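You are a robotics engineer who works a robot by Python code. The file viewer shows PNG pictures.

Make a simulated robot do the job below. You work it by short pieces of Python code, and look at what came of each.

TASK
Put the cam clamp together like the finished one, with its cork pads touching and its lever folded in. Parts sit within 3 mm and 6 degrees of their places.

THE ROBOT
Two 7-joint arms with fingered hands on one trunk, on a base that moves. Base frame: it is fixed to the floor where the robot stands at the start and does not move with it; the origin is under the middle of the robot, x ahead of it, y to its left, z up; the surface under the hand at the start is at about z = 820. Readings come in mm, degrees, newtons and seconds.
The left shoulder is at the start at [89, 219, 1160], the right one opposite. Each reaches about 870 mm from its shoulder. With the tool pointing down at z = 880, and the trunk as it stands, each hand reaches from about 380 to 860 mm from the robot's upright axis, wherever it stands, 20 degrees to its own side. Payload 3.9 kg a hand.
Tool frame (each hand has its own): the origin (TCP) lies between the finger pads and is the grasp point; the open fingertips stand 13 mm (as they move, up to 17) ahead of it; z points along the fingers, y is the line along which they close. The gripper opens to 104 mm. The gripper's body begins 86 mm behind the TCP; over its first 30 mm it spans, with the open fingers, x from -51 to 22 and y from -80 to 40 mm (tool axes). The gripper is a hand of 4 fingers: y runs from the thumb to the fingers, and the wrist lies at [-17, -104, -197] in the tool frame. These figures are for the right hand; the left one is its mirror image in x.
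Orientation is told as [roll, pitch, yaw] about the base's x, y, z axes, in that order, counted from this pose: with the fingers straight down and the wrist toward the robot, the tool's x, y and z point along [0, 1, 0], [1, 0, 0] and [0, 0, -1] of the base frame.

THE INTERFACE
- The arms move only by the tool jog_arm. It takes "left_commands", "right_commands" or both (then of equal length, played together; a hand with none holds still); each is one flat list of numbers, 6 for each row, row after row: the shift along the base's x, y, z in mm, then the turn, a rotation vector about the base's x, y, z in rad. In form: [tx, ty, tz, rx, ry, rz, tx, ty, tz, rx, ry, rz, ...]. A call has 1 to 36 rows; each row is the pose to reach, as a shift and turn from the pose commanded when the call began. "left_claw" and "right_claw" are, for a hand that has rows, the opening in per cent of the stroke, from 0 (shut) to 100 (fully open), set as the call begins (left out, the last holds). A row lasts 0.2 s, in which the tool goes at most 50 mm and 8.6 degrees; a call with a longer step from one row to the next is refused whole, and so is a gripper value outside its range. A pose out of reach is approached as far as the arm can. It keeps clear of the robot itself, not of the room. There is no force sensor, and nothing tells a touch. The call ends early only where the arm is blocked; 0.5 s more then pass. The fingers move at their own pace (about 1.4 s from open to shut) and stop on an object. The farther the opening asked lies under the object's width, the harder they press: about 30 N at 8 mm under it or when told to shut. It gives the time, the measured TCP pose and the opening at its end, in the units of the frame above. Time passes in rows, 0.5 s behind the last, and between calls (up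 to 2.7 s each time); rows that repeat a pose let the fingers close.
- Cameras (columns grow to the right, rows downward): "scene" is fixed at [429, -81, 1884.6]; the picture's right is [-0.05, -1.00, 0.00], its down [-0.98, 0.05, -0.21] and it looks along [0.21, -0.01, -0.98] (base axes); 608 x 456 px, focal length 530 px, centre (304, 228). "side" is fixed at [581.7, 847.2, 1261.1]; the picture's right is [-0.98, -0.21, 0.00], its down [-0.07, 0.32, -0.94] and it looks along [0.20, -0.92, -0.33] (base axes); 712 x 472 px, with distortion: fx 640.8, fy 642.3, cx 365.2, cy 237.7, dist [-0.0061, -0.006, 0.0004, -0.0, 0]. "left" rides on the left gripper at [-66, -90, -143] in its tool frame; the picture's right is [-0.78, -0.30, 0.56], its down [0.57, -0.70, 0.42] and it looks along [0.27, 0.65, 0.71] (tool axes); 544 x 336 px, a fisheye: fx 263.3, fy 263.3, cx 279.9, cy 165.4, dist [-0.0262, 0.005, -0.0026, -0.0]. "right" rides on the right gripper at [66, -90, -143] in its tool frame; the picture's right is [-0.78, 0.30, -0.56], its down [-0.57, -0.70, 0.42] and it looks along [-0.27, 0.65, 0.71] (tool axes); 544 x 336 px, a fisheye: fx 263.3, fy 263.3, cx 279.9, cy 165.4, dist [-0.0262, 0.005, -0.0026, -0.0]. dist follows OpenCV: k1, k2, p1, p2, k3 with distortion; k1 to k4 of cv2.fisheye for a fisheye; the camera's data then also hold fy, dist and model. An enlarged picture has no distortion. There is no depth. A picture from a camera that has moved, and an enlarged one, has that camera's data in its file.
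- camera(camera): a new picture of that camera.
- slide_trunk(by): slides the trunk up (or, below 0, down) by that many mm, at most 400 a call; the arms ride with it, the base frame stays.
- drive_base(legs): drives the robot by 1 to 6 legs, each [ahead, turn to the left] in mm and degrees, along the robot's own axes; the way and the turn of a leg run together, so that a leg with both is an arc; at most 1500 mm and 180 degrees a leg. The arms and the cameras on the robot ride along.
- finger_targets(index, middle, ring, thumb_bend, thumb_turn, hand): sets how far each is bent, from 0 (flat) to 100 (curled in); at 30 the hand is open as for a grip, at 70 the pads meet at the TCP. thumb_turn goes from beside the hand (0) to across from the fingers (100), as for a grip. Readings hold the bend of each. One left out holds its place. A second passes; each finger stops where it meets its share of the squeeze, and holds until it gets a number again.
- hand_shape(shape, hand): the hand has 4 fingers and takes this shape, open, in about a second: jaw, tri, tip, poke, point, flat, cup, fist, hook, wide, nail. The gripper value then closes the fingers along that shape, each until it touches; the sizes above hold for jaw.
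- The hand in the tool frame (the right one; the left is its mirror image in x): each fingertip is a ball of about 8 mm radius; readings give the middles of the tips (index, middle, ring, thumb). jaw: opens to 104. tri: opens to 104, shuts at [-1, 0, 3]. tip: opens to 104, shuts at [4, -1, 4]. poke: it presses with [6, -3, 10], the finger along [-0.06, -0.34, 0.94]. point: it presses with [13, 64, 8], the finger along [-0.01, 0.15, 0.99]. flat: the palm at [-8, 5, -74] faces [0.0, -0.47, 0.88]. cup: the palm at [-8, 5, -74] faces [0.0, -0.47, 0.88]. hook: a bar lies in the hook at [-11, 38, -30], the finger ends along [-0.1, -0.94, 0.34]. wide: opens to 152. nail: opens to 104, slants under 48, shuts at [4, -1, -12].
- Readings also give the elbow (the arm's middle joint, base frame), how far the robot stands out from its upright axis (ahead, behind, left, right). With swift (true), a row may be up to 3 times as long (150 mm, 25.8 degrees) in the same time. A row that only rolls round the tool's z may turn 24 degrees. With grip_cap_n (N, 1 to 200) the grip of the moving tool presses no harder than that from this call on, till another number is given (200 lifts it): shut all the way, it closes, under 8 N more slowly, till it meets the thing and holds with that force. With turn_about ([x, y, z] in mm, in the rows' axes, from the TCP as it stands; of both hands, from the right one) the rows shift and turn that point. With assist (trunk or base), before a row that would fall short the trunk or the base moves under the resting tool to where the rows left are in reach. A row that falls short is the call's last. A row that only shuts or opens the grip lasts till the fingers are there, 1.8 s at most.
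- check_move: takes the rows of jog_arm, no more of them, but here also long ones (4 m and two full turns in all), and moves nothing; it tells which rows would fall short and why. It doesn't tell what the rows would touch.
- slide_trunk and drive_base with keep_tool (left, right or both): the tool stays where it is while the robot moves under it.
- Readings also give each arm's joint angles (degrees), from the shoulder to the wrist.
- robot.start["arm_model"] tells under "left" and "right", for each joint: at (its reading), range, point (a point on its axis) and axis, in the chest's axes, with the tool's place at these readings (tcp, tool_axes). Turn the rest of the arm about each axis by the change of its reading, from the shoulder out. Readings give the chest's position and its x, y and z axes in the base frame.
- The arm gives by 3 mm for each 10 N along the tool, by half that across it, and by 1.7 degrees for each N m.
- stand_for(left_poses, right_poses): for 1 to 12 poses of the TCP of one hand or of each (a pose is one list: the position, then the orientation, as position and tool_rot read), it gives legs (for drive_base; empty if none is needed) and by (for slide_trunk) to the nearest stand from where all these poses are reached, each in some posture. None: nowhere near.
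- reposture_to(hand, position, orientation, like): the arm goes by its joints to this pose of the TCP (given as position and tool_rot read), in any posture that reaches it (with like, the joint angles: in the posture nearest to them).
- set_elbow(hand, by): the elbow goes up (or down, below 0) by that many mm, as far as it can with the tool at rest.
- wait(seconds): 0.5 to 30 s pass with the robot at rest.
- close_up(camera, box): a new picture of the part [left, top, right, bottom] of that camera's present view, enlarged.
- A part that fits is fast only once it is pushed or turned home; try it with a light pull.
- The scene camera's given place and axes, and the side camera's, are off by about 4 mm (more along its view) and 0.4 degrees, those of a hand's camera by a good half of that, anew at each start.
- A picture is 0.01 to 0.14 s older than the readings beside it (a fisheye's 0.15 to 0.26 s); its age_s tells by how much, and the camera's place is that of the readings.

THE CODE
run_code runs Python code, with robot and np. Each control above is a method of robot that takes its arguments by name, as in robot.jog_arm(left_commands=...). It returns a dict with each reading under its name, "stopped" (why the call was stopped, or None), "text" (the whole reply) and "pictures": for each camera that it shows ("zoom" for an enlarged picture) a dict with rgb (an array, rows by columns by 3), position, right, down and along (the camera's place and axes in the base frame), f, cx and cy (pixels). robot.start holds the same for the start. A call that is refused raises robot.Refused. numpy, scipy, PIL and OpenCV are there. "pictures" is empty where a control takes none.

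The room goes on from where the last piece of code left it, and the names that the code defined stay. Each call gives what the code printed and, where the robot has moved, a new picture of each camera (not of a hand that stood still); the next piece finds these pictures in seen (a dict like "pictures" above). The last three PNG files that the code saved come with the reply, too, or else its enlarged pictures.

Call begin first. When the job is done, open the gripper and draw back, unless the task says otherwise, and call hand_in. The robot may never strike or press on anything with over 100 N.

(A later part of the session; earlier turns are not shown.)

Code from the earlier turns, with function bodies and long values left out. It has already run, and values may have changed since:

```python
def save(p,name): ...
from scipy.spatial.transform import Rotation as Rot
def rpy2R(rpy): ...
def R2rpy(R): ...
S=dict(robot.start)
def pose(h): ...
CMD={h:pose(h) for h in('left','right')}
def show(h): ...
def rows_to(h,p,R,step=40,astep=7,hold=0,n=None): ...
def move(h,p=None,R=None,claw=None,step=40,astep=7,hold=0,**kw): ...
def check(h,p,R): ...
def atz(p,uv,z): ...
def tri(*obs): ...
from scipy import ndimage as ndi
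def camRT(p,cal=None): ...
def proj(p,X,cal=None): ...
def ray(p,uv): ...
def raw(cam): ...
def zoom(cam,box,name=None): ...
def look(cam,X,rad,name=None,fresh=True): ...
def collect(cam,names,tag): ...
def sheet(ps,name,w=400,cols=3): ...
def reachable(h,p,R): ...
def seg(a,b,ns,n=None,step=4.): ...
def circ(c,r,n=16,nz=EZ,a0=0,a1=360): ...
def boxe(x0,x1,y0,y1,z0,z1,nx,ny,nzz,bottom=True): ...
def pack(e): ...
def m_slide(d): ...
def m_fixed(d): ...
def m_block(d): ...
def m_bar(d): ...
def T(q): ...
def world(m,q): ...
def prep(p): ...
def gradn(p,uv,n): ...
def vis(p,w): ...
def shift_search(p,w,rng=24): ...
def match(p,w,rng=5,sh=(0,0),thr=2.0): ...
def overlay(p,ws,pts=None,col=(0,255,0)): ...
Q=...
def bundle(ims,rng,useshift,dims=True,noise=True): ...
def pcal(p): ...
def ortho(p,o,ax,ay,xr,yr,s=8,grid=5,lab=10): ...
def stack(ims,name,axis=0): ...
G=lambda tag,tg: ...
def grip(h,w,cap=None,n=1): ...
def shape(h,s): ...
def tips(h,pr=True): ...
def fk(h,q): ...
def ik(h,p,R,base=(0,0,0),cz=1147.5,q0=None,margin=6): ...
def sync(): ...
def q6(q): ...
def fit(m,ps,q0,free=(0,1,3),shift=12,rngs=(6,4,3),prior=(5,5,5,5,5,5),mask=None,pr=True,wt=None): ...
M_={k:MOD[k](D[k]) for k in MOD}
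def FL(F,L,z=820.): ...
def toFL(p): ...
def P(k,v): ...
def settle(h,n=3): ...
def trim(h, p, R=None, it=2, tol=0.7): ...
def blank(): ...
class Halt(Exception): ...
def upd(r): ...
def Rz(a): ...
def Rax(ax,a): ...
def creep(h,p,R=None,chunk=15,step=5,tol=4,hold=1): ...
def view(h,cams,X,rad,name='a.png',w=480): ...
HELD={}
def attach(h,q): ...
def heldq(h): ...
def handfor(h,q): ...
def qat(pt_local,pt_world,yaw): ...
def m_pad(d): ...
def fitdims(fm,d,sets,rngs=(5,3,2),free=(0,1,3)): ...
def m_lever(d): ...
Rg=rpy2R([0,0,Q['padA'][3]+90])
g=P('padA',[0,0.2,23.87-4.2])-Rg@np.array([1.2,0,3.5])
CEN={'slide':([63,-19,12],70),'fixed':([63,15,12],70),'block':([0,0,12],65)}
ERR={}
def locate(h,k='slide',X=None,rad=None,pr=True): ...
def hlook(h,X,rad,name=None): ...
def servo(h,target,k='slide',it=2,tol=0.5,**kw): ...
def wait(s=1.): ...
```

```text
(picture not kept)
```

```python
def servo(h,target,k='slide',it=3,tol=0.7,gain=0.7,**kw):
    for i in range(it+1):
        wait(0.5); tp=locate(h,k,**kw); e=np.array(target)-tp
        if np.linalg.norm(e)<tol or i==it: break
        move(h,CMD[h][0]+gain*e,hold=1)
    return tp
creep('left',g+[0.5,0.7,0.3],chunk=11,step=4); tp=servo('left',g); print(g)
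grip('left',24,n=2)
grip('left',0,cap=6); wait(0.5); show('left'); print(S['left_fingertips'],S['left_bend']); locate('left')
ps=[hlook('left',P('padA',[0,0,14]),30),look('side',P('padA',[0,0,14]),30),look('scene',P('padA',[0,0,14]),30)]
qq=fit(M_['pad'],ps,Q['padA'],free=range(6),shift=10)
sheet([overlay(p,[world(M_['pad'],qq)]) for p in ps],'a.png',480,3)
```

```text
true [ 815.54 -100.29  847.15] reading err [ 0.46  0.09 -0.45] cmd-true [0.4  1.34 0.62]
true [815.11 -99.16 849.89] reading err [ 0.69  0.56 -0.19] cmd-true [ 0.76  0.66 -1.89]
true [ 817.96 -100.68  845.61] reading err [-0.66  1.68  0.59] cmd-true [-1.85  1.84  0.7 ]
true [814.99 -99.45 846.83] reading err [ 0.71  0.75 -0.33] cmd-true [-0.64  1.34  0.78]
[815.44 -99.64 847.47]
left [815.1 -98.3 847.2] [ -0.1   0.1 -86.5] w 10.1 cmd [814.35 -98.11 847.61] [  0.     0.   -86.44] t 231.6
[[-8.0, 12.1, 3.9], [10.9, 11.5, 3.4], [29.1, -6.8, -63.0], [-0.1, -15.0, 2.9]] [66.0, 66.0, 100.0, 65.0, 100.0]
true [815.2  -99.52 847.83] reading err [-0.1   1.22 -0.63] cmd-true [-0.85  1.41 -0.23]
fit [ 816.72  -98.29  824.96 -175.77    2.52    0.03] d [0.1  1.08 0.66 0.67 2.52 0.03] [('left', 52, 69), ('side', 40, 64), ('scene', 47, 69)]
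at 232 s; pictures: scene, left, side, a.png
```

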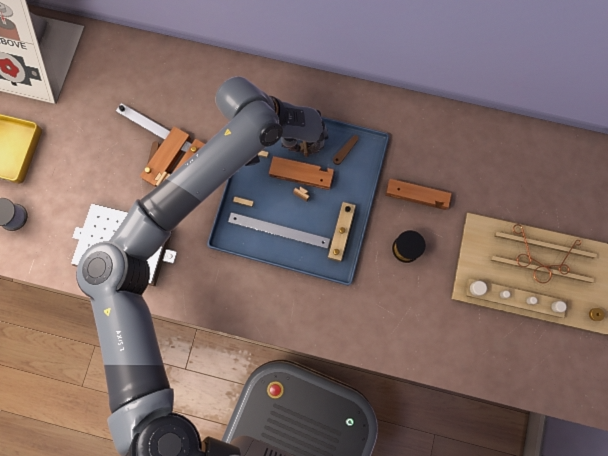

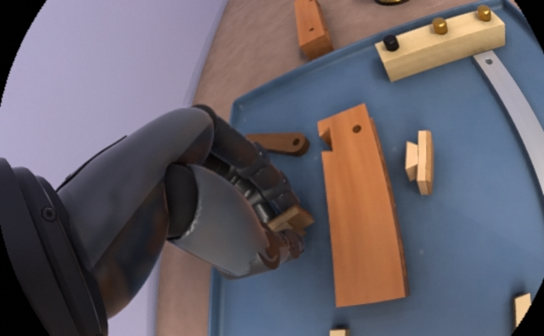

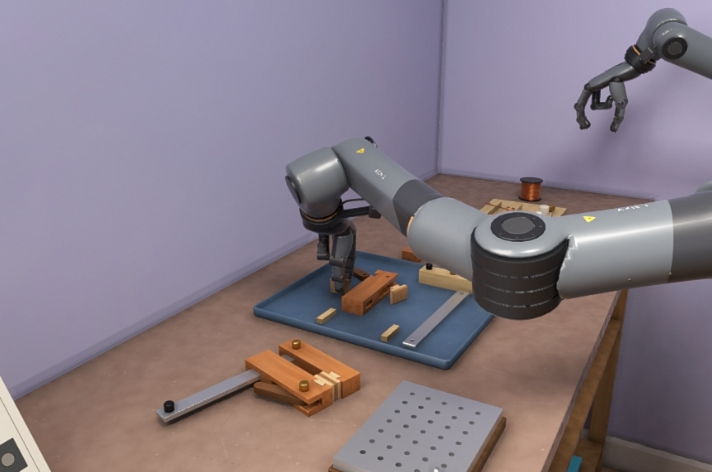

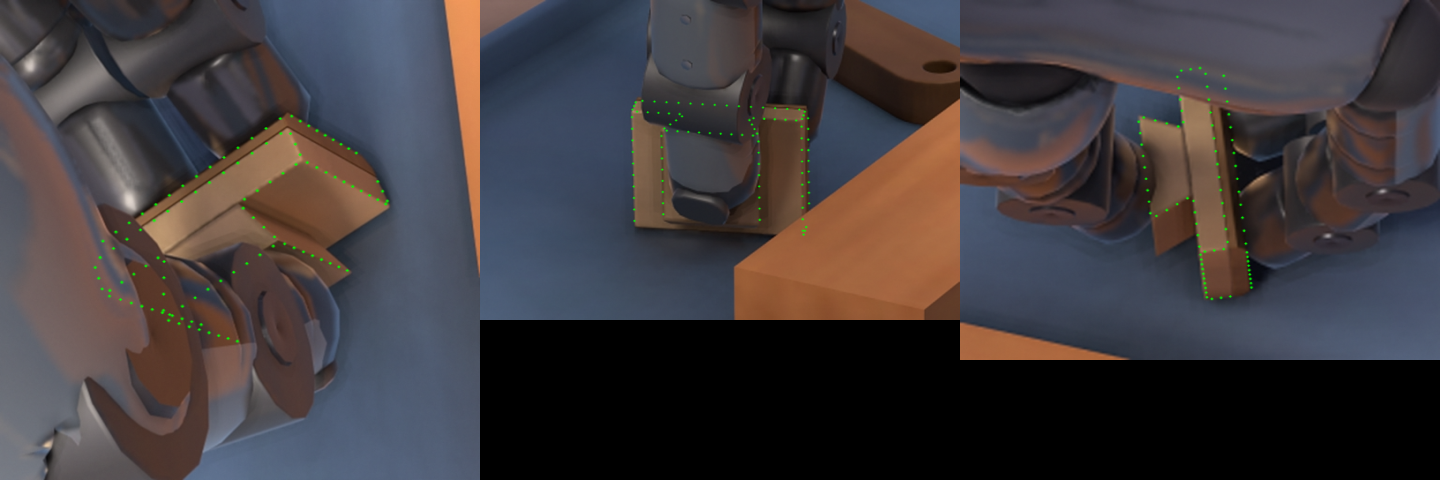

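```python
def tpose(h): 
    p,R=pose(h); return p-ERR.get(h,0),R
def attach(h,q):
    R,t=T(q); p,Rh=tpose(h); HELD[h]=(Rh.T@R,Rh.T@(t-p))
def heldq(h):
    p,Rh=tpose(h); R=Rh@HELD[h][0]; t=p+Rh@HELD[h][1]; e=Rot.from_matrix(R).as_euler('xyz',degrees=True); return np.r_[t,e[2],e[0],e[1]]
def relq(q,ref):
    R,t=T(q); Rr,tr=T(ref); e=Rot.from_matrix(Rr.T@R).as_euler('xyz',degrees=True); return np.r_[Rr.T@(t-tr),e[2],e[0],e[1]]
def absq(q,ref):
    R,t=T(q); Rr,tr=T(ref); e=Rot.from_matrix(Rr@R).as_euler('xyz',degrees=True); return np.r_[Rr@t+tr,e[2],e[0],e[1]]
def delta_cmd(h,qnow,qgoal,gain=1.,rgain=1.):
    # command that takes the held part from qnow to qgoal
    R0_,t0=T(qnow); R1,t1=T(qgoal); dR=Rot.from_rotvec(Rot.from_matrix(R1@R0_.T).as_rotvec()*rgain).as_matrix()
    p,_=tpose(h); pn=t0+gain*(t1-t0)+dR@(p-t0)
    return CMD[h][0]+(pn-p),dR@CMD[h][1]
attach('left',qq)
creep('left',CMD['left'][0]+[0,0,42],chunk=14,step=5); print(S['left_grip_width'])
goal=lambda z: absq([107.7,0.3,z,0],Q['slide'])
ph,Rh=handfor('left',goal(40))
if reachable('left',ph,Rh):
    move('left',ph,Rh,step=8,astep=3,hold=1); ph,Rh=handfor('left',goal(30)); creep('left',ph,Rh); wait(.5); show('left'); print(S['left_joint angles'],S['left_elbow'])
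    locate('left'); q0=heldq('left'); X=P(q0,[0,0,8])
    ps=[hlook('left',X,32),look('side',X,32),look('scene',X,32)]
    qq=fit(M_['pad'],ps[:2],q0,free=range(6),shift=10); print(relq(qq,Q['slide']))
    sheet([overlay(p,[world(M_['pad'],qq),world(M_['slide'],Q['slide'])]) for p in ps],'a.png',480,3)
```

```text
10.1
left [ 769.6 -139.9  876.2] [ -0.1   2.5 -16.8] w 8.0 cmd [ 770.19 -139.88  877.2 ] [ -0.16   2.62 -16.64] t 240.8
[64.1, 61.6, -59.3, 106.0, 53.4, -77.2, 67.7] [549.0, 229.0, 1037.4]
true [ 768.9  -139.45  876.3 ] reading err [ 0.7  -0.45 -0.1 ] cmd-true [ 1.3  -0.43  0.9 ]
fit [ 768.89 -138.1   853.61 -107.59   -1.77   -0.26] d [ 1.54 -0.79  0.11 -1.51 -1.89 -0.32] [('left', 52, 68), ('side', 55, 78)]
[107.95   0.68  29.21  -1.68  -1.77  -0.26]
at 241 s; pictures: scene, left, side, a.png
```

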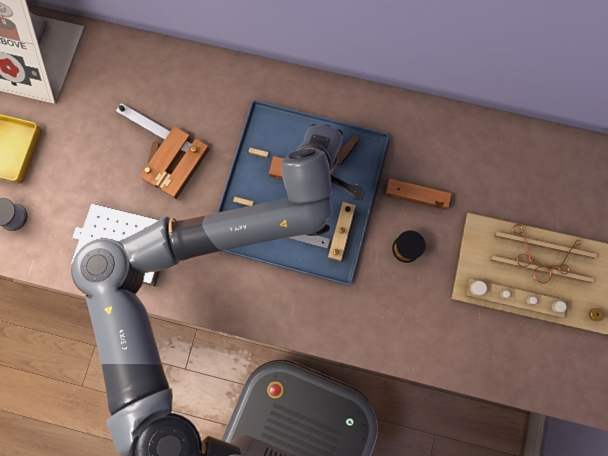

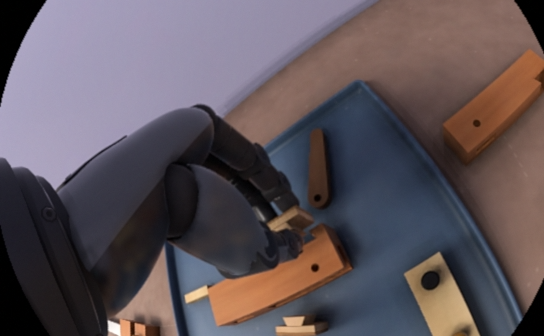

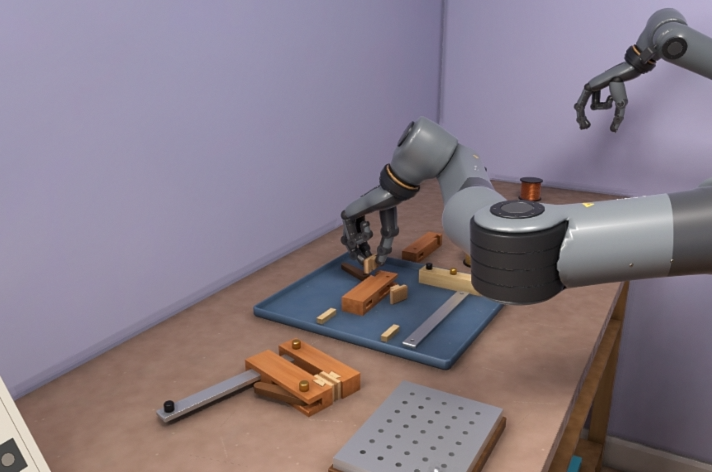

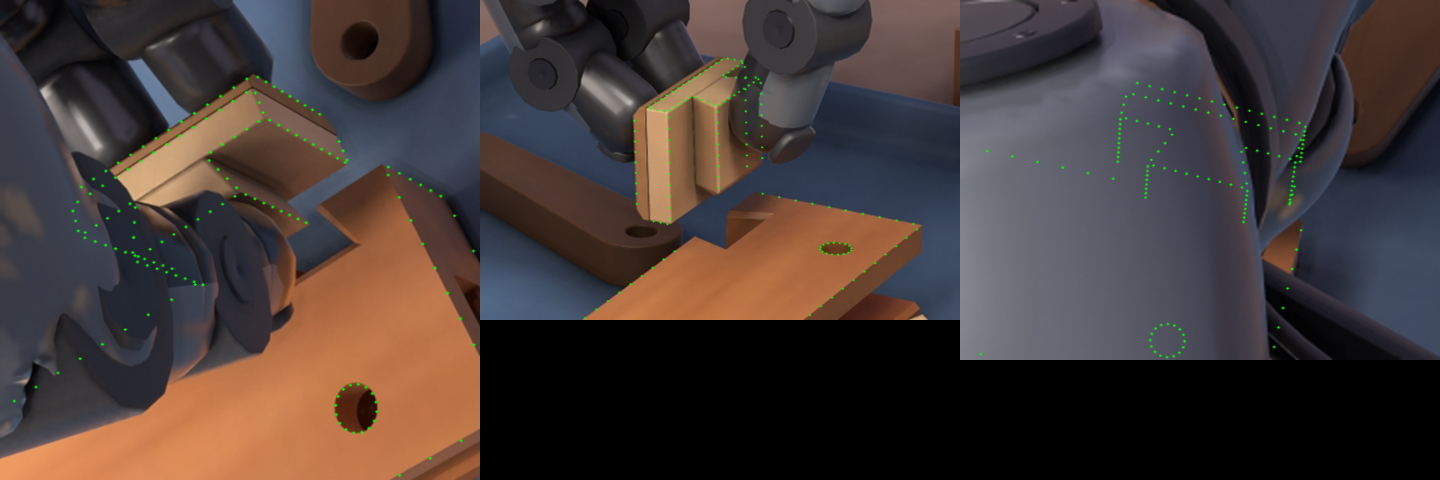

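```python
def measure(h,part,ref,Xl=(0,0,8),rad=32,cams=('side',),refcams=('side',),free=range(6),name='a.png',shift=8,refit=True,loc={}):
    wait(0.5)
    if refit:
        qn=fit(M_[ref],[look(c,P(ref,CEN[ref][0]),CEN[ref][1]) for c in refcams],Q[ref],shift=8,pr=False)[:4]
        dq=qn-Q[ref][:4]
        if np.abs(dq).max()>0.35: print('  ref moved',dq); Q[ref]=qn
    locate(h,ref,pr=False,**loc); q0=heldq(h); X=P(q0,Xl)
    ps=[hlook(h,X,rad)]+[look(c,X,rad) for c in cams]
    qq=fit(M_[part],ps,q0,free=free,shift=shift,pr=False); attach(h,qq)
    print('rel',relq(qq,Q[ref]),'slip',(qq-q0).round(1),'w',S[h+'_grip_width'])
    if name: sheet([overlay(p,[world(M_[part],qq),world(M_[ref],Q[ref])]) for p in ps if p is not None],name,480,len(ps))
    return qq
def goto_rel(h,qq,ref,rel,gain=1.,rgain=1.,step=3):
    p,R=delta_cmd(h,qq,absq(rel,Q[ref]),gain,rgain); move(h,p,R,step=step,astep=1.5,hold=1)
attach('left',qq)
goto_rel('left',qq,'slide',[107.7,0.9,26.5,0]); qq=measure('left','pad','slide')
```

```text
rel [107.74   0.19  26.52   1.05   0.18   0.34] slip [-0.5  1.5  0.7  1.2  0.6  0.3] w 7.3
at 242 s; pictures: scene, side, a.png
```

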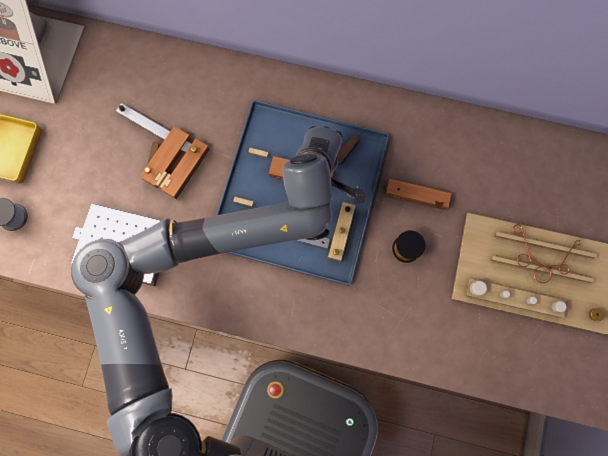

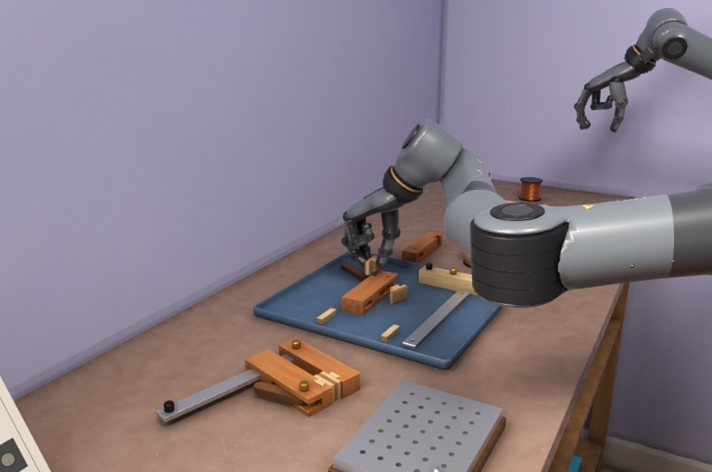

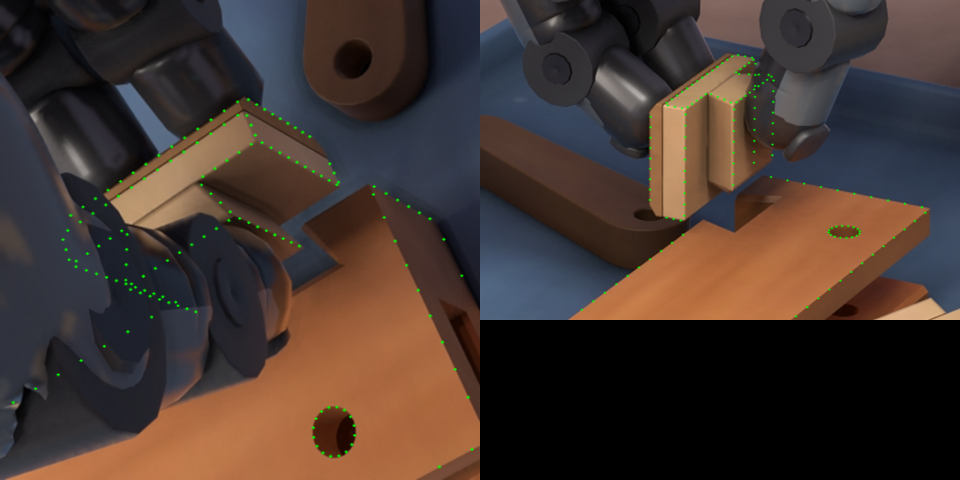

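```python
goto_rel('left',qq,'slide',[107.7,1.2,22.5,0],rgain=0.6,step=2); qq=measure('left','pad','slide'); print(S['left_fingertips'])
```

```text
rel [107.46   1.43  22.84   0.57   0.16  -0.21] slip [ 0.5 -0.9  0.  -0.1 -0.2 -0.1] w 7.3
[[-8.7, 12.9, 4.8], [11.0, 13.4, 4.6], [30.2, -4.4, -64.0], [0.0, -15.9, 2.7]]
at 244 s; pictures: scene, left, side, a.png
```

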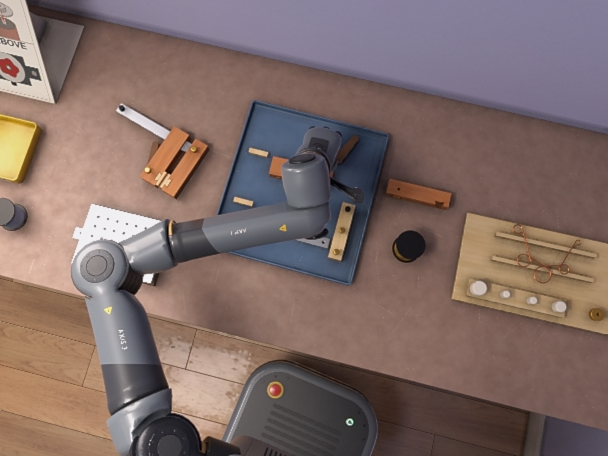

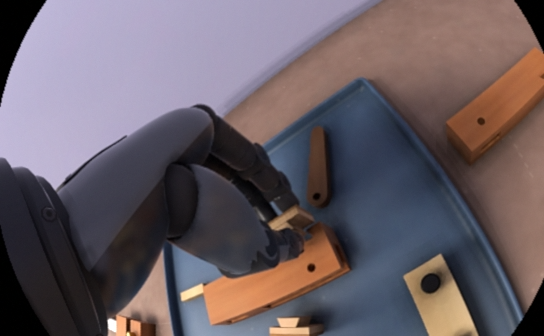

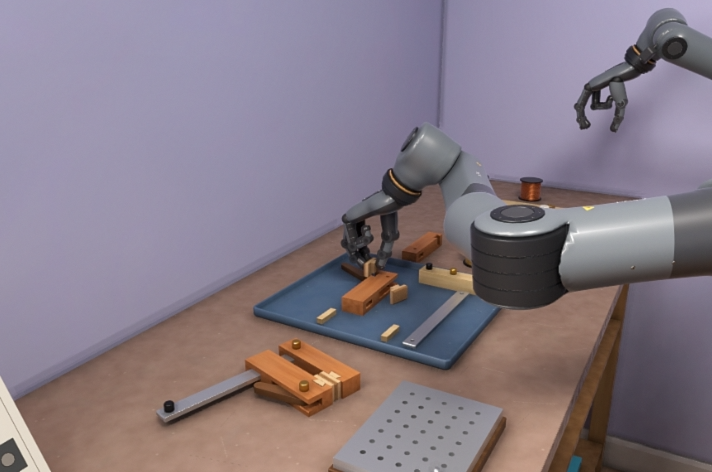

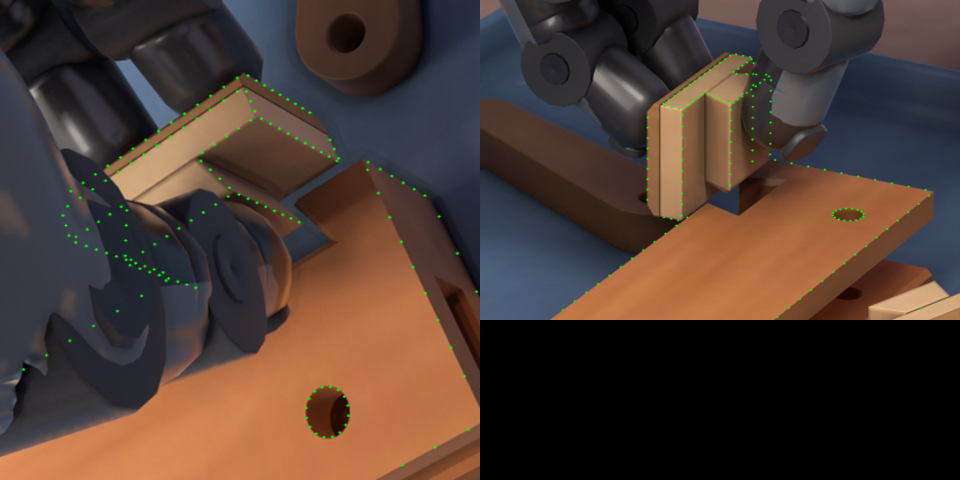

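```python
goto_rel('left',qq,'slide',[107.7,0.1,21.3,0],rgain=0.6,step=2); qq=measure('left','pad','slide')
rq=relq(qq,Q['slide'])
if abs(rq[0]-107.7)<1.0 and rq[1]<1.0:
    goto_rel('left',qq,'slide',[107.7,0.2,17.5,0],rgain=0.5,step=1.5); qq=measure('left','pad','slide')
```

```text
rel [107.28   2.46  21.51   1.01   1.45  -0.03] slip [ 0.3  0.5 -0.9  0.4  1.3  0.2] w 7.3
at 245 s; pictures: scene, side, a.png
```

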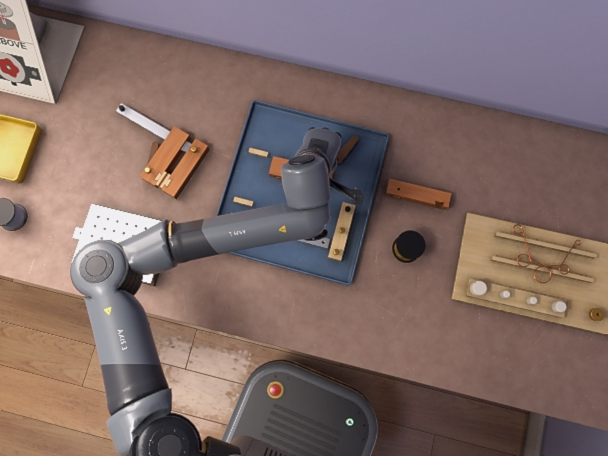

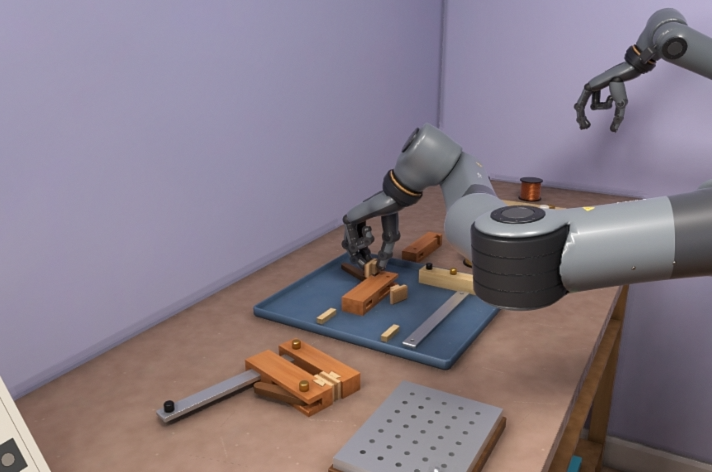

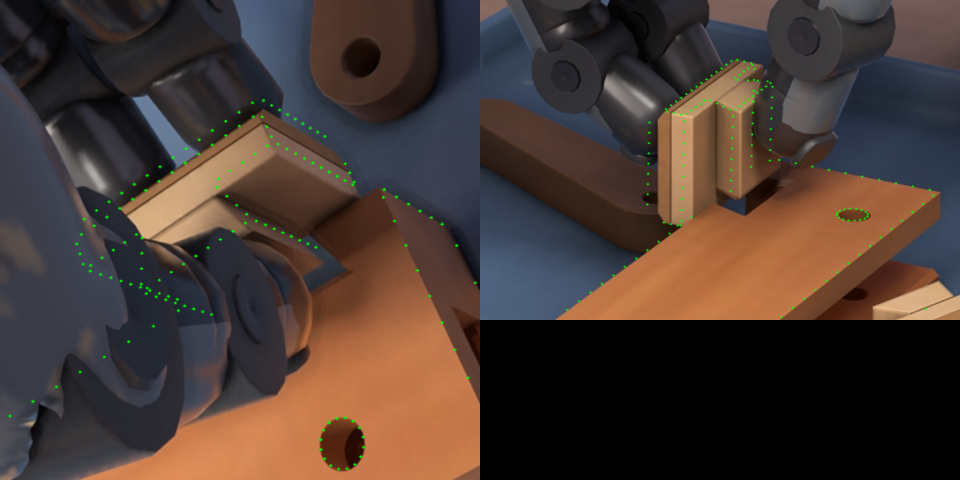

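```python
qq=measure('left','pad','slide',shift=20); qq=measure('left','pad','slide',shift=6); show('left'); print(S['left_fingertips'])
```

```text
rel [107.22   0.16  21.69   1.77   0.39  -0.44] slip [-2.3  0.7  0.2  0.8 -1.1 -0.4] w 7.3
rel [107.31   0.16  21.56   1.64   0.42  -0.77] slip [-0.  -0.1 -0.1 -0.1  0.  -0.4] w 7.3
left [ 769.7 -140.1  868.3] [ -0.1   1.  -15.7] w 7.3 cmd [ 769.49 -139.7   868.93] [ -0.02   1.05 -15.92] t 246.0
[[-8.7, 12.9, 4.8], [11.0, 13.4, 4.6], [30.2, -4.4, -64.0], [0.0, -15.9, 2.7]]
at 246 s; pictures: scene, side, a.png
```

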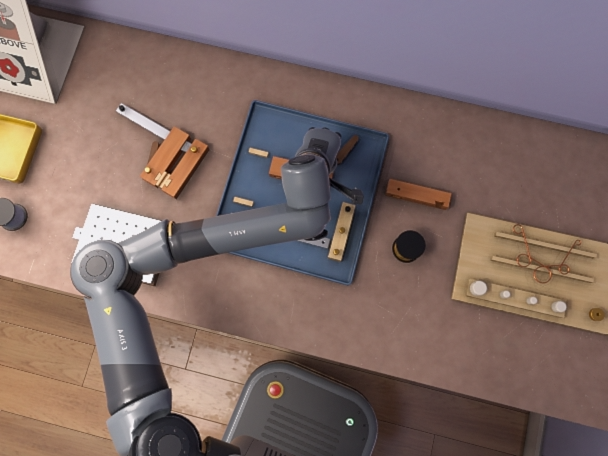

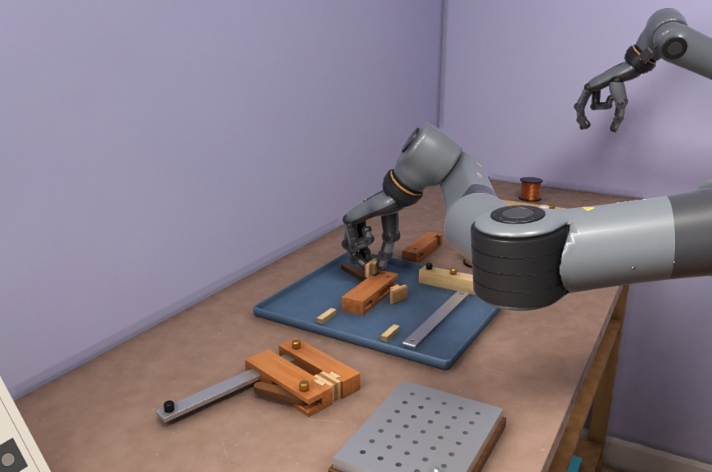

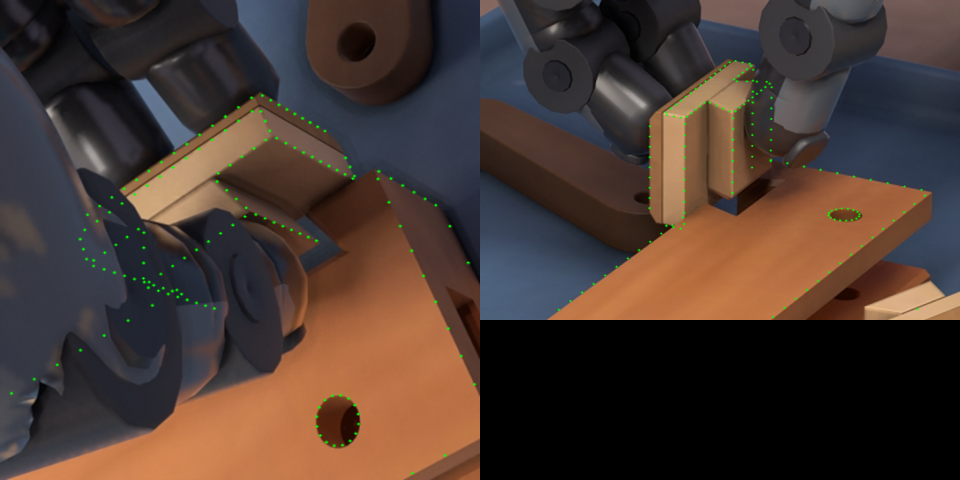

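```python
def search3(m,ps,q,mm=3.5,free=(0,1,2)):
    w=world(m,q); c=w[0].mean(0); a=np.arange(-mm,mm+.01,mm/14)
    gs=np.stack(np.meshgrid(*[a if i in free else [0.] for i in range(3)],indexing='ij'),-1).reshape(-1,3); tot=np.zeros(len(gs))
    for p in ps:
        ok,uv,n=vis(p,w); 
        if ok.sum()<6: continue
        c=w[0][ok].mean(0); uv=uv[ok];n=n[ok]; sh=proj(p,c+gs)-proj(p,c); rg=np.abs(sh).max()+2; st=max(1.,rg/22)
        b=np.arange(-rg,rg+st,st); g2=np.stack(np.meshgrid(b,b),-1).reshape(-1,2)
        s=np.minimum(gradn(p,uv[None]+g2[:,None],np.broadcast_to(n,(len(g2),)+n.shape)),6).sum(1).reshape(len(b),len(b))
        s=ndi.gaussian_filter(s,1.2/st)
        tot+=ndi.map_coordinates(s,[(sh[:,1]+rg)/st,(sh[:,0]+rg)/st],order=1)
    q=q6(q).copy(); q[:3]+=gs[tot.argmax()]; return q
def fit3(m,ps,q0,free=range(6),mm=3.5,pr=False,**kw):
    ps=[p for p in ps if p is not None]
    q=search3(m,ps,q0,mm,[i for i in free if i<3])
    q=fit(m,ps,q,free=free,shift=0,rngs=(9,6,4,3),pr=False,**kw)
    w=world(m,q); st=[]
    for p in ps:
        ok=vis(p,w)[0]; i,uv,n=match(p,w,3); st.append('%s %d/%d'%(p['cam'],int((np.abs(((proj(p,w[0][i])-uv)*n).sum(1))<1.2).sum()) if len(i) else 0,ok.sum()))
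    fit3.stat=st
    if pr: print('fit',q,'d',(q-q6(q0)).round(1),st)
    return q
def locate(h,k='slide',X=None,rad=None,pr=True):
    p=look(h,P(k,CEN[k][0] if X is None else X),rad or CEN[k][1])
    q=fit3(M_[k],[p],Q[k],free=(0,1,2),mm=3); e=q[:3]-Q[k][:3]
    ERR[h]=e; tp=pose(h)[0]-e
    if pr or np.linalg.norm(e)>3: print('true',tp,'reading err',e,'cmd-true',CMD[h][0]-tp,fit3.stat)
    return tp
def refit(ref,cams=('side',),mm=3,free=(0,1,3),pr=True):
    c0=P(ref,CEN[ref][0]); q0=Q[ref]
    qn=fit3(M_[ref],[look(c,c0,CEN[ref][1]) for c in cams],q0,free=free,mm=mm)
    Q[ref]=qn[:4] if len(free)==3 else qn; dc=P(ref,CEN[ref][0])-c0
    if pr and (np.linalg.norm(dc)>0.3 or abs(qn[3]-q0[3])>0.25): print('  ',ref,'moved',dc,'yaw %.2f'%(qn[3]-q0[3]),fit3.stat)
def measure(h,part,ref,Xl=(0,0,8),rad=32,cams=('side',),refcams=('side',),free=range(6),name='a.png',mm=3.5,loc={},w=480):
    wait(0.6)
    if refcams: refit(ref,refcams)
    locate(h,loc.get('k',ref),loc.get('X'),loc.get('rad'),pr=False); q0=heldq(h); X=P(q0,Xl)
    ps=[p for p in [hlook(h,X,rad)]+[look(c,X,rad) for c in cams] if p is not None]
    qq=fit3(M_[part],ps,q0,free=free,mm=mm); attach(h,qq)
    print('rel',relq(qq,Q[ref]),'slip',(qq-q0).round(1),'w',S[h+'_grip_width'],fit3.stat)
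    if name: sheet([overlay(p,[world(M_[part],qq),world(M_[ref],Q[ref])]) for p in ps],name,w,len(ps))
    return qq
qq=measure('left','pad','slide')
goto_rel('left',qq,'slide',[107.7,0.2,17.5,0],rgain=0.5,step=1.5); qq=measure('left','pad','slide')
```

```text
slide moved [-0.28  0.04  0.  ] yaw -0.26 ['side 109/113']
rel [107.27   0.31  21.54   1.17  -0.13  -0.65] slip [-0.  -0.   0.  -0.7 -0.6  0.2] w 7.6 ['left 48/109', 'side 63/95']
   slide moved [-0.47 -0.06  0.  ] yaw -0.48 ['side 109/113']
rel [108.01   0.68  17.45   0.09  -2.1    0.41] slip [ 0.6 -0.7  0.1 -0.5 -1.9  0.7] w 8.5 ['left 57/109', 'side 55/95']
at 248 s; pictures: scene, left, side, a.png
```

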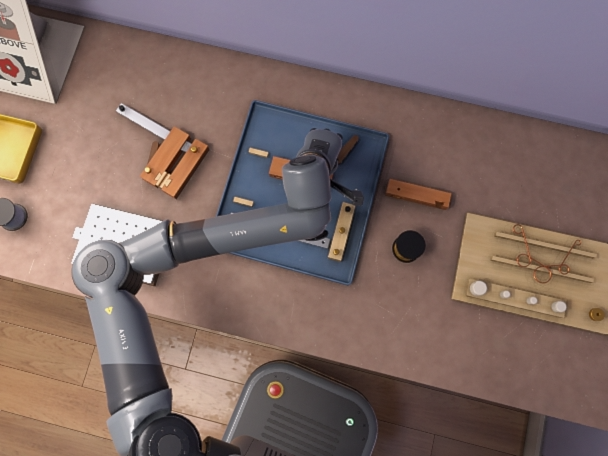

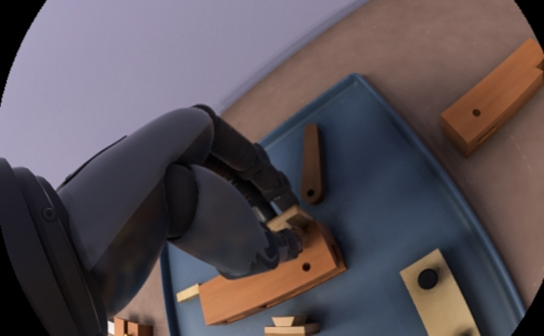

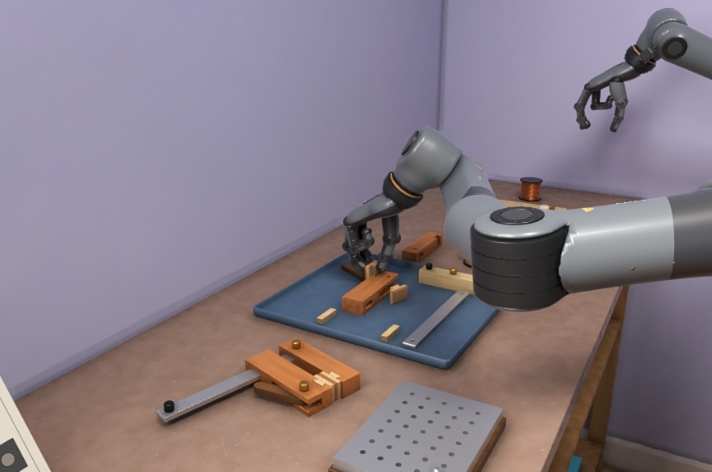

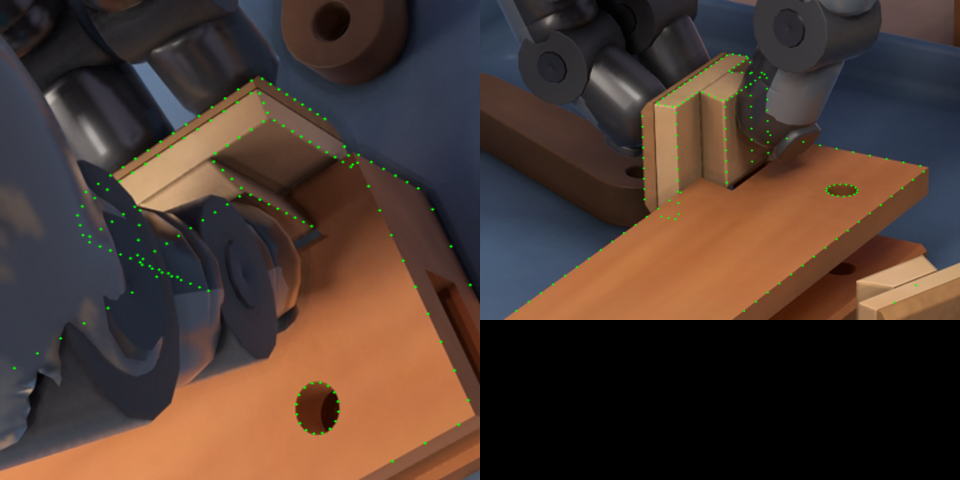

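```python
goto_rel('left',qq,'slide',[107.8,0.3,13.5,0],rgain=0.5,step=1.5); qq=measure('left','pad','slide'); print(tips('left')-ERR['left'])
```

```text
rel [107.72   0.54  14.63   1.52  -0.35   0.79] slip [-0.7 -0.6 -0.9  1.4  0.7  0.6] w 11.5 ['left 52/109', 'side 60/95']
[[ 779.18 -150.87  859.23]
 [ 782.83 -132.44  859.03]
 [ 773.15 -109.38  926.63]
 [ 754.72 -134.97  860.93]]
at 250 s; pictures: scene, left, side, a.png
```

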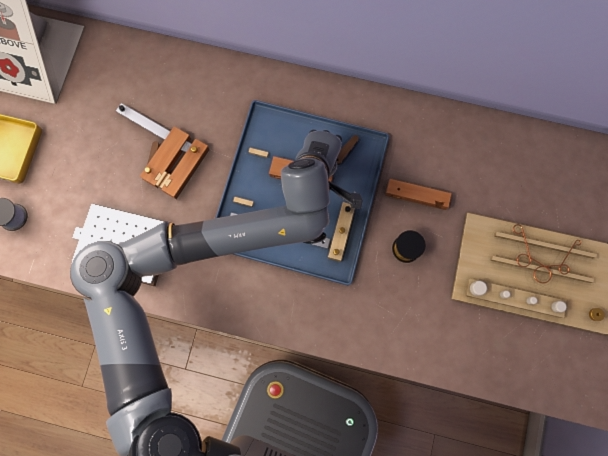

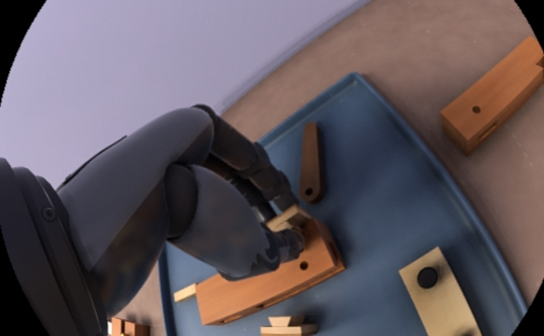

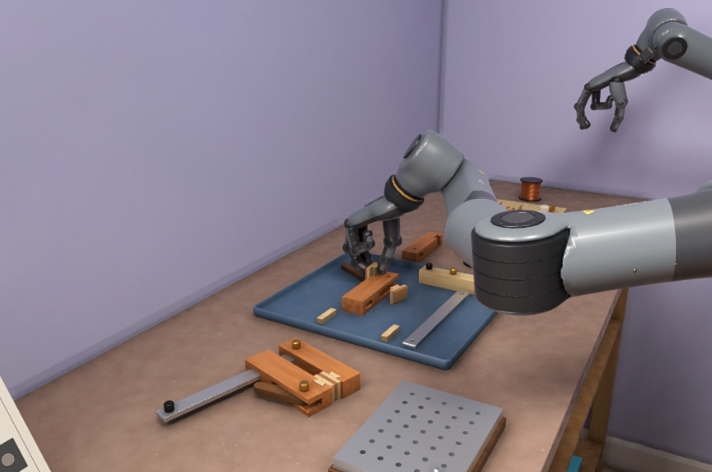

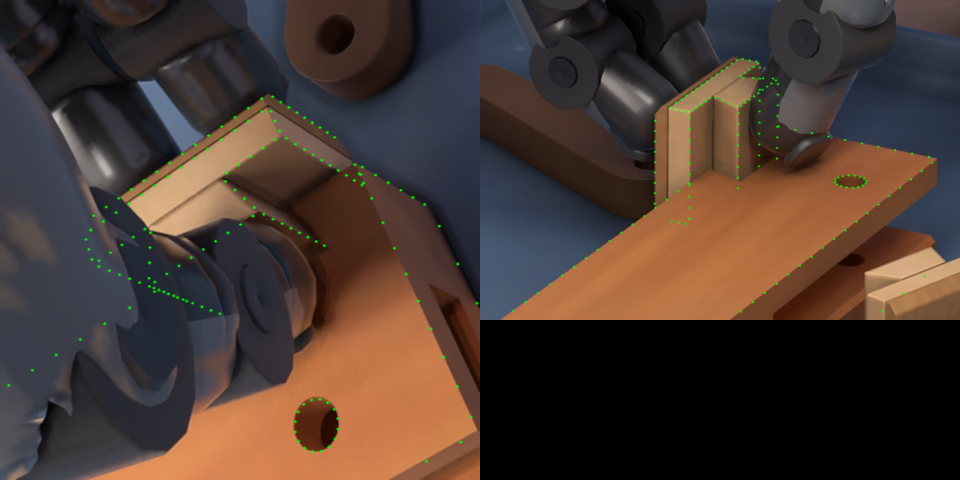

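```python
goto_rel('left',qq,'slide',[107.8,0.4,11.8,0],rgain=0.3,step=1.5); qq=measure('left','pad','slide',name=None)
grip('left',28,n=4); wait(.5)
X=P('slide',[107.7,0,20]); ps=view('left',['left','side'],X,35)
```

```text
rel [107.79   0.8   13.81   0.4    0.27   0.71] slip [ 0.9  2.4  1.7 -0.5  0.7 -0.1] w 10.1 ['left 55/109', 'side 52/95']
at 254 s; pictures: scene, left, side, a.png
```

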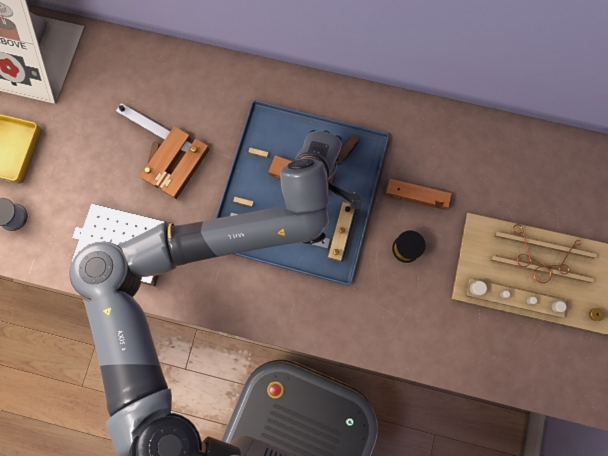

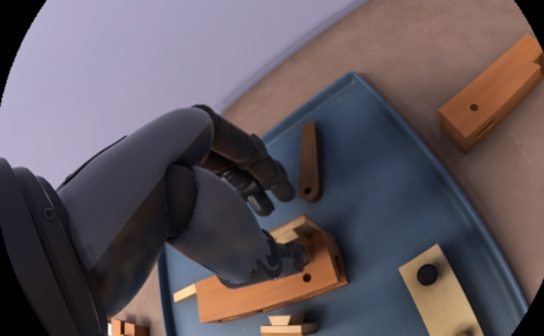

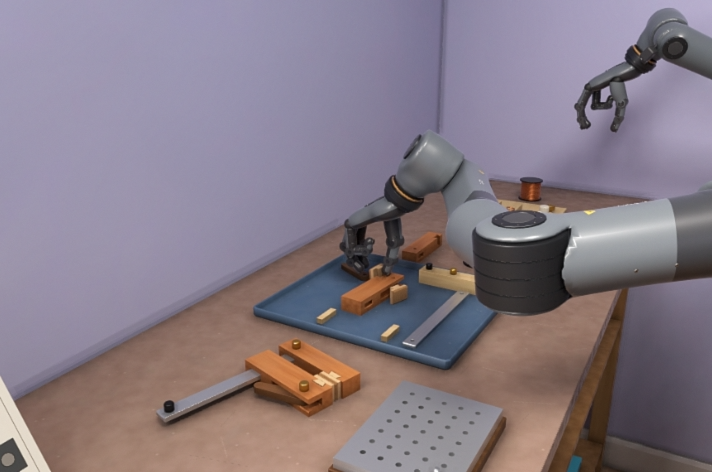

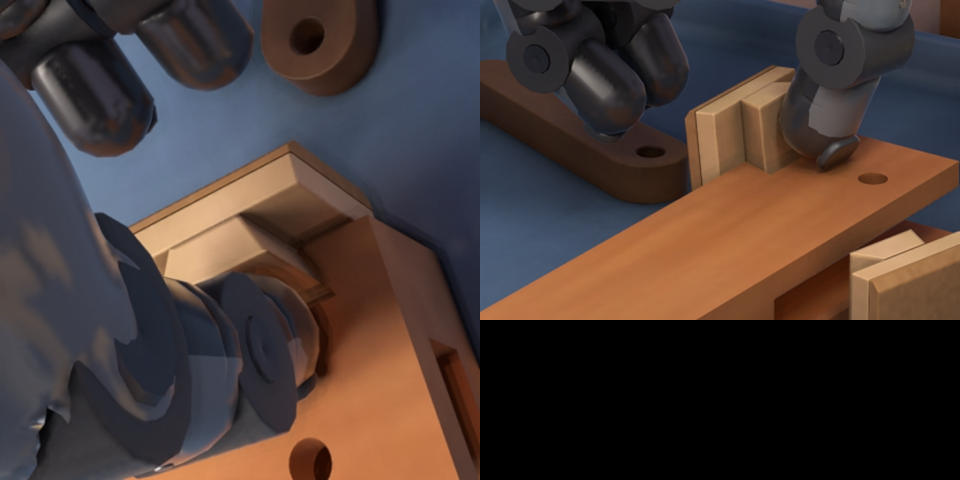

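```python
creep('left',CMD['left'][0]+[0,0,35],chunk=12,step=4); wait(.5)
q0=Q['slide'].copy()
best=None
pz=[look('side',P('slide',CEN['slide'][0]),75),look('left',P('slide',CEN['slide'][0]),75)]
for dy in(0,-3,-6,-9):
    q=qat([40,-19,0],P(q0,[40,-19,0]),q0[3]+dy); q=fit3(M_['slide'],pz[:1],q,free=(0,1,3),mm=6,pr=True)
    n=int(fit3.stat[0].split()[1].split('/')[0])
    if best is None or n>best[0]: best=(n,q)
Q['slide']=best[1][:4]; locate('left')
X=P('slide',[107.7,0,20]); ps=[hlook('left',X,32),look('side',X,32)]
qq=fit3(M_['pad'],ps,absq([107.7,0.3,12,0],Q['slide']),pr=True); print(relq(qq,Q['slide']))
sheet([overlay(p,[world(M_['pad'],qq),world(M_['slide'],Q['slide'])]) for p in ps],'a.png',540,2)
```

```text
fit [ 799.63  -37.67  824.4  -112.42    0.      0.  ] d [ 1.9 -2.9  0.  -5.8  0.   0. ] ['side 111/113']
fit [ 799.63  -37.67  824.4  -112.42    0.      0.  ] d [ 0.2 -1.3  0.  -2.8  0.   0. ] ['side 111/113']
fit [ 799.63  -37.67  824.4  -112.43    0.      0.  ] d [-1.3  0.4  0.   0.2  0.   0. ] ['side 111/113']
fit [ 799.63  -37.67  824.4  -112.43    0.      0.  ] d [-2.9  2.1  0.   3.2  0.   0. ] ['side 111/113']
true [ 767.37 -139.86  893.29] reading err [ 1.53 -1.04 -0.49] cmd-true [ 0.93  0.21 -0.16] ['left 96/113']
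fit [ 759.02 -137.51  837.36 -112.55   -4.68   -0.5 ] d [ 0.2 -0.2  1.  -0.1 -4.7 -0.5] ['left 69/109', 'side 60/95']
[107.79   0.54  12.96  -0.13  -4.68  -0.5 ]
at 257 s; pictures: scene, left, side, a.png
```

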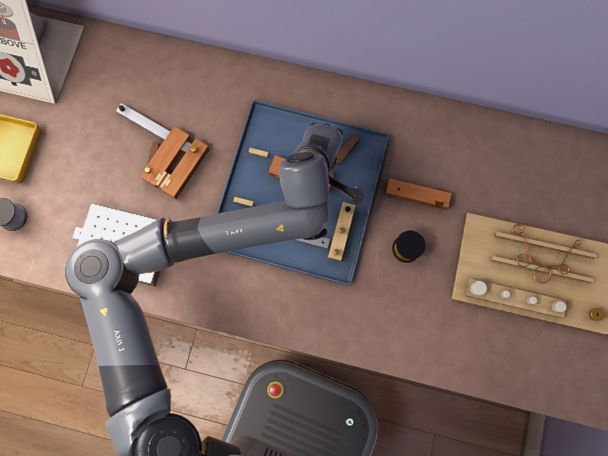

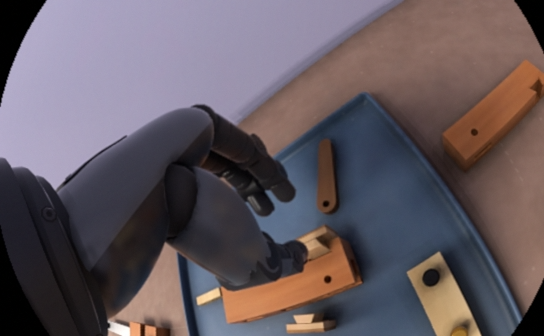

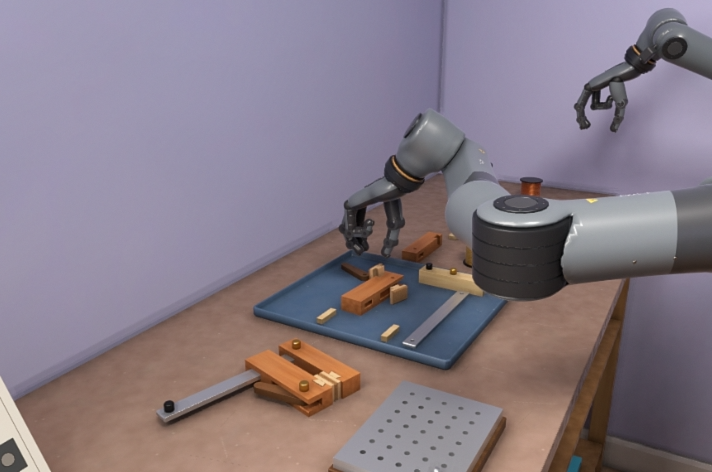

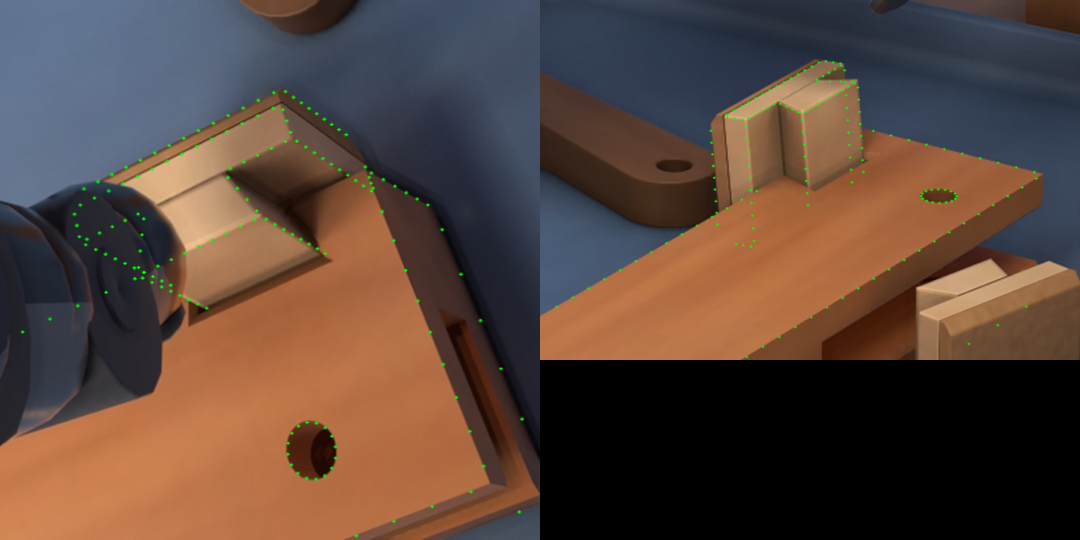

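```python
move('left',CMD['left'][0]+[0,0,15],[0,0,-22],step=8,astep=2)
shape('left','poke'); wait(.6); print(S['left_fingertips'],S['left_bend'])
top=P(qq,[0,-4.2,23.87]); print(top)
def tipgoal(h,X,i=0): return np.array(X)-CMD[h][1]@np.array(S[h+'_fingertips'][i])
gp=tipgoal('left',top+[0,0,8+8]); creep('left',gp,chunk=15,step=5); servo('left',gp,tol=0.9); print(tips('left')-ERR['left'])
ps=[hlook('left',top+[0,0,5],30),look('side',top+[0,0,5],30)]
sheet([overlay(p,[world(M_['pad'],qq)],[top,(tips('left')-ERR['left'])[0]]) for p in ps],'a.png',540,2)
```

```text
[[-5.9, -11.2, -1.2], [11.3, -4.1, -44.9], [30.4, -7.1, -53.9], [-17.0, -0.7, -34.5]] [75.0, 93.0, 95.0, 100.0, 85.0]
[ 757.03 -136.46  861.49]
true [ 770.37 -134.6   877.38] reading err [-0.47 -0.2   0.02] cmd-true [-0.74 -0.59 -1.08] ['left 104/113']
true [ 768.29 -136.17  875.85] reading err [ 0.01 -0.03  0.55] cmd-true [ 0.81  0.57 -0.31] ['left 105/113']
true [ 768.38 -136.08  875.86] reading err [ 0.02 -0.02  0.54] cmd-true [ 1.65  1.17 -0.01] ['left 103/113']
true [ 769.61 -134.78  876.48] reading err [ 0.99 -0.22 -1.38] cmd-true [ 1.3   0.5  -0.34] ['left 101/113']
[[ 754.35 -135.17  879.51]
 [ 770.14 -122.8   921.39]
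 [ 774.56 -103.98  930.4 ]
 [ 761.74 -149.28  910.99]]
at 269 s; pictures: scene, left, side, a.png
```

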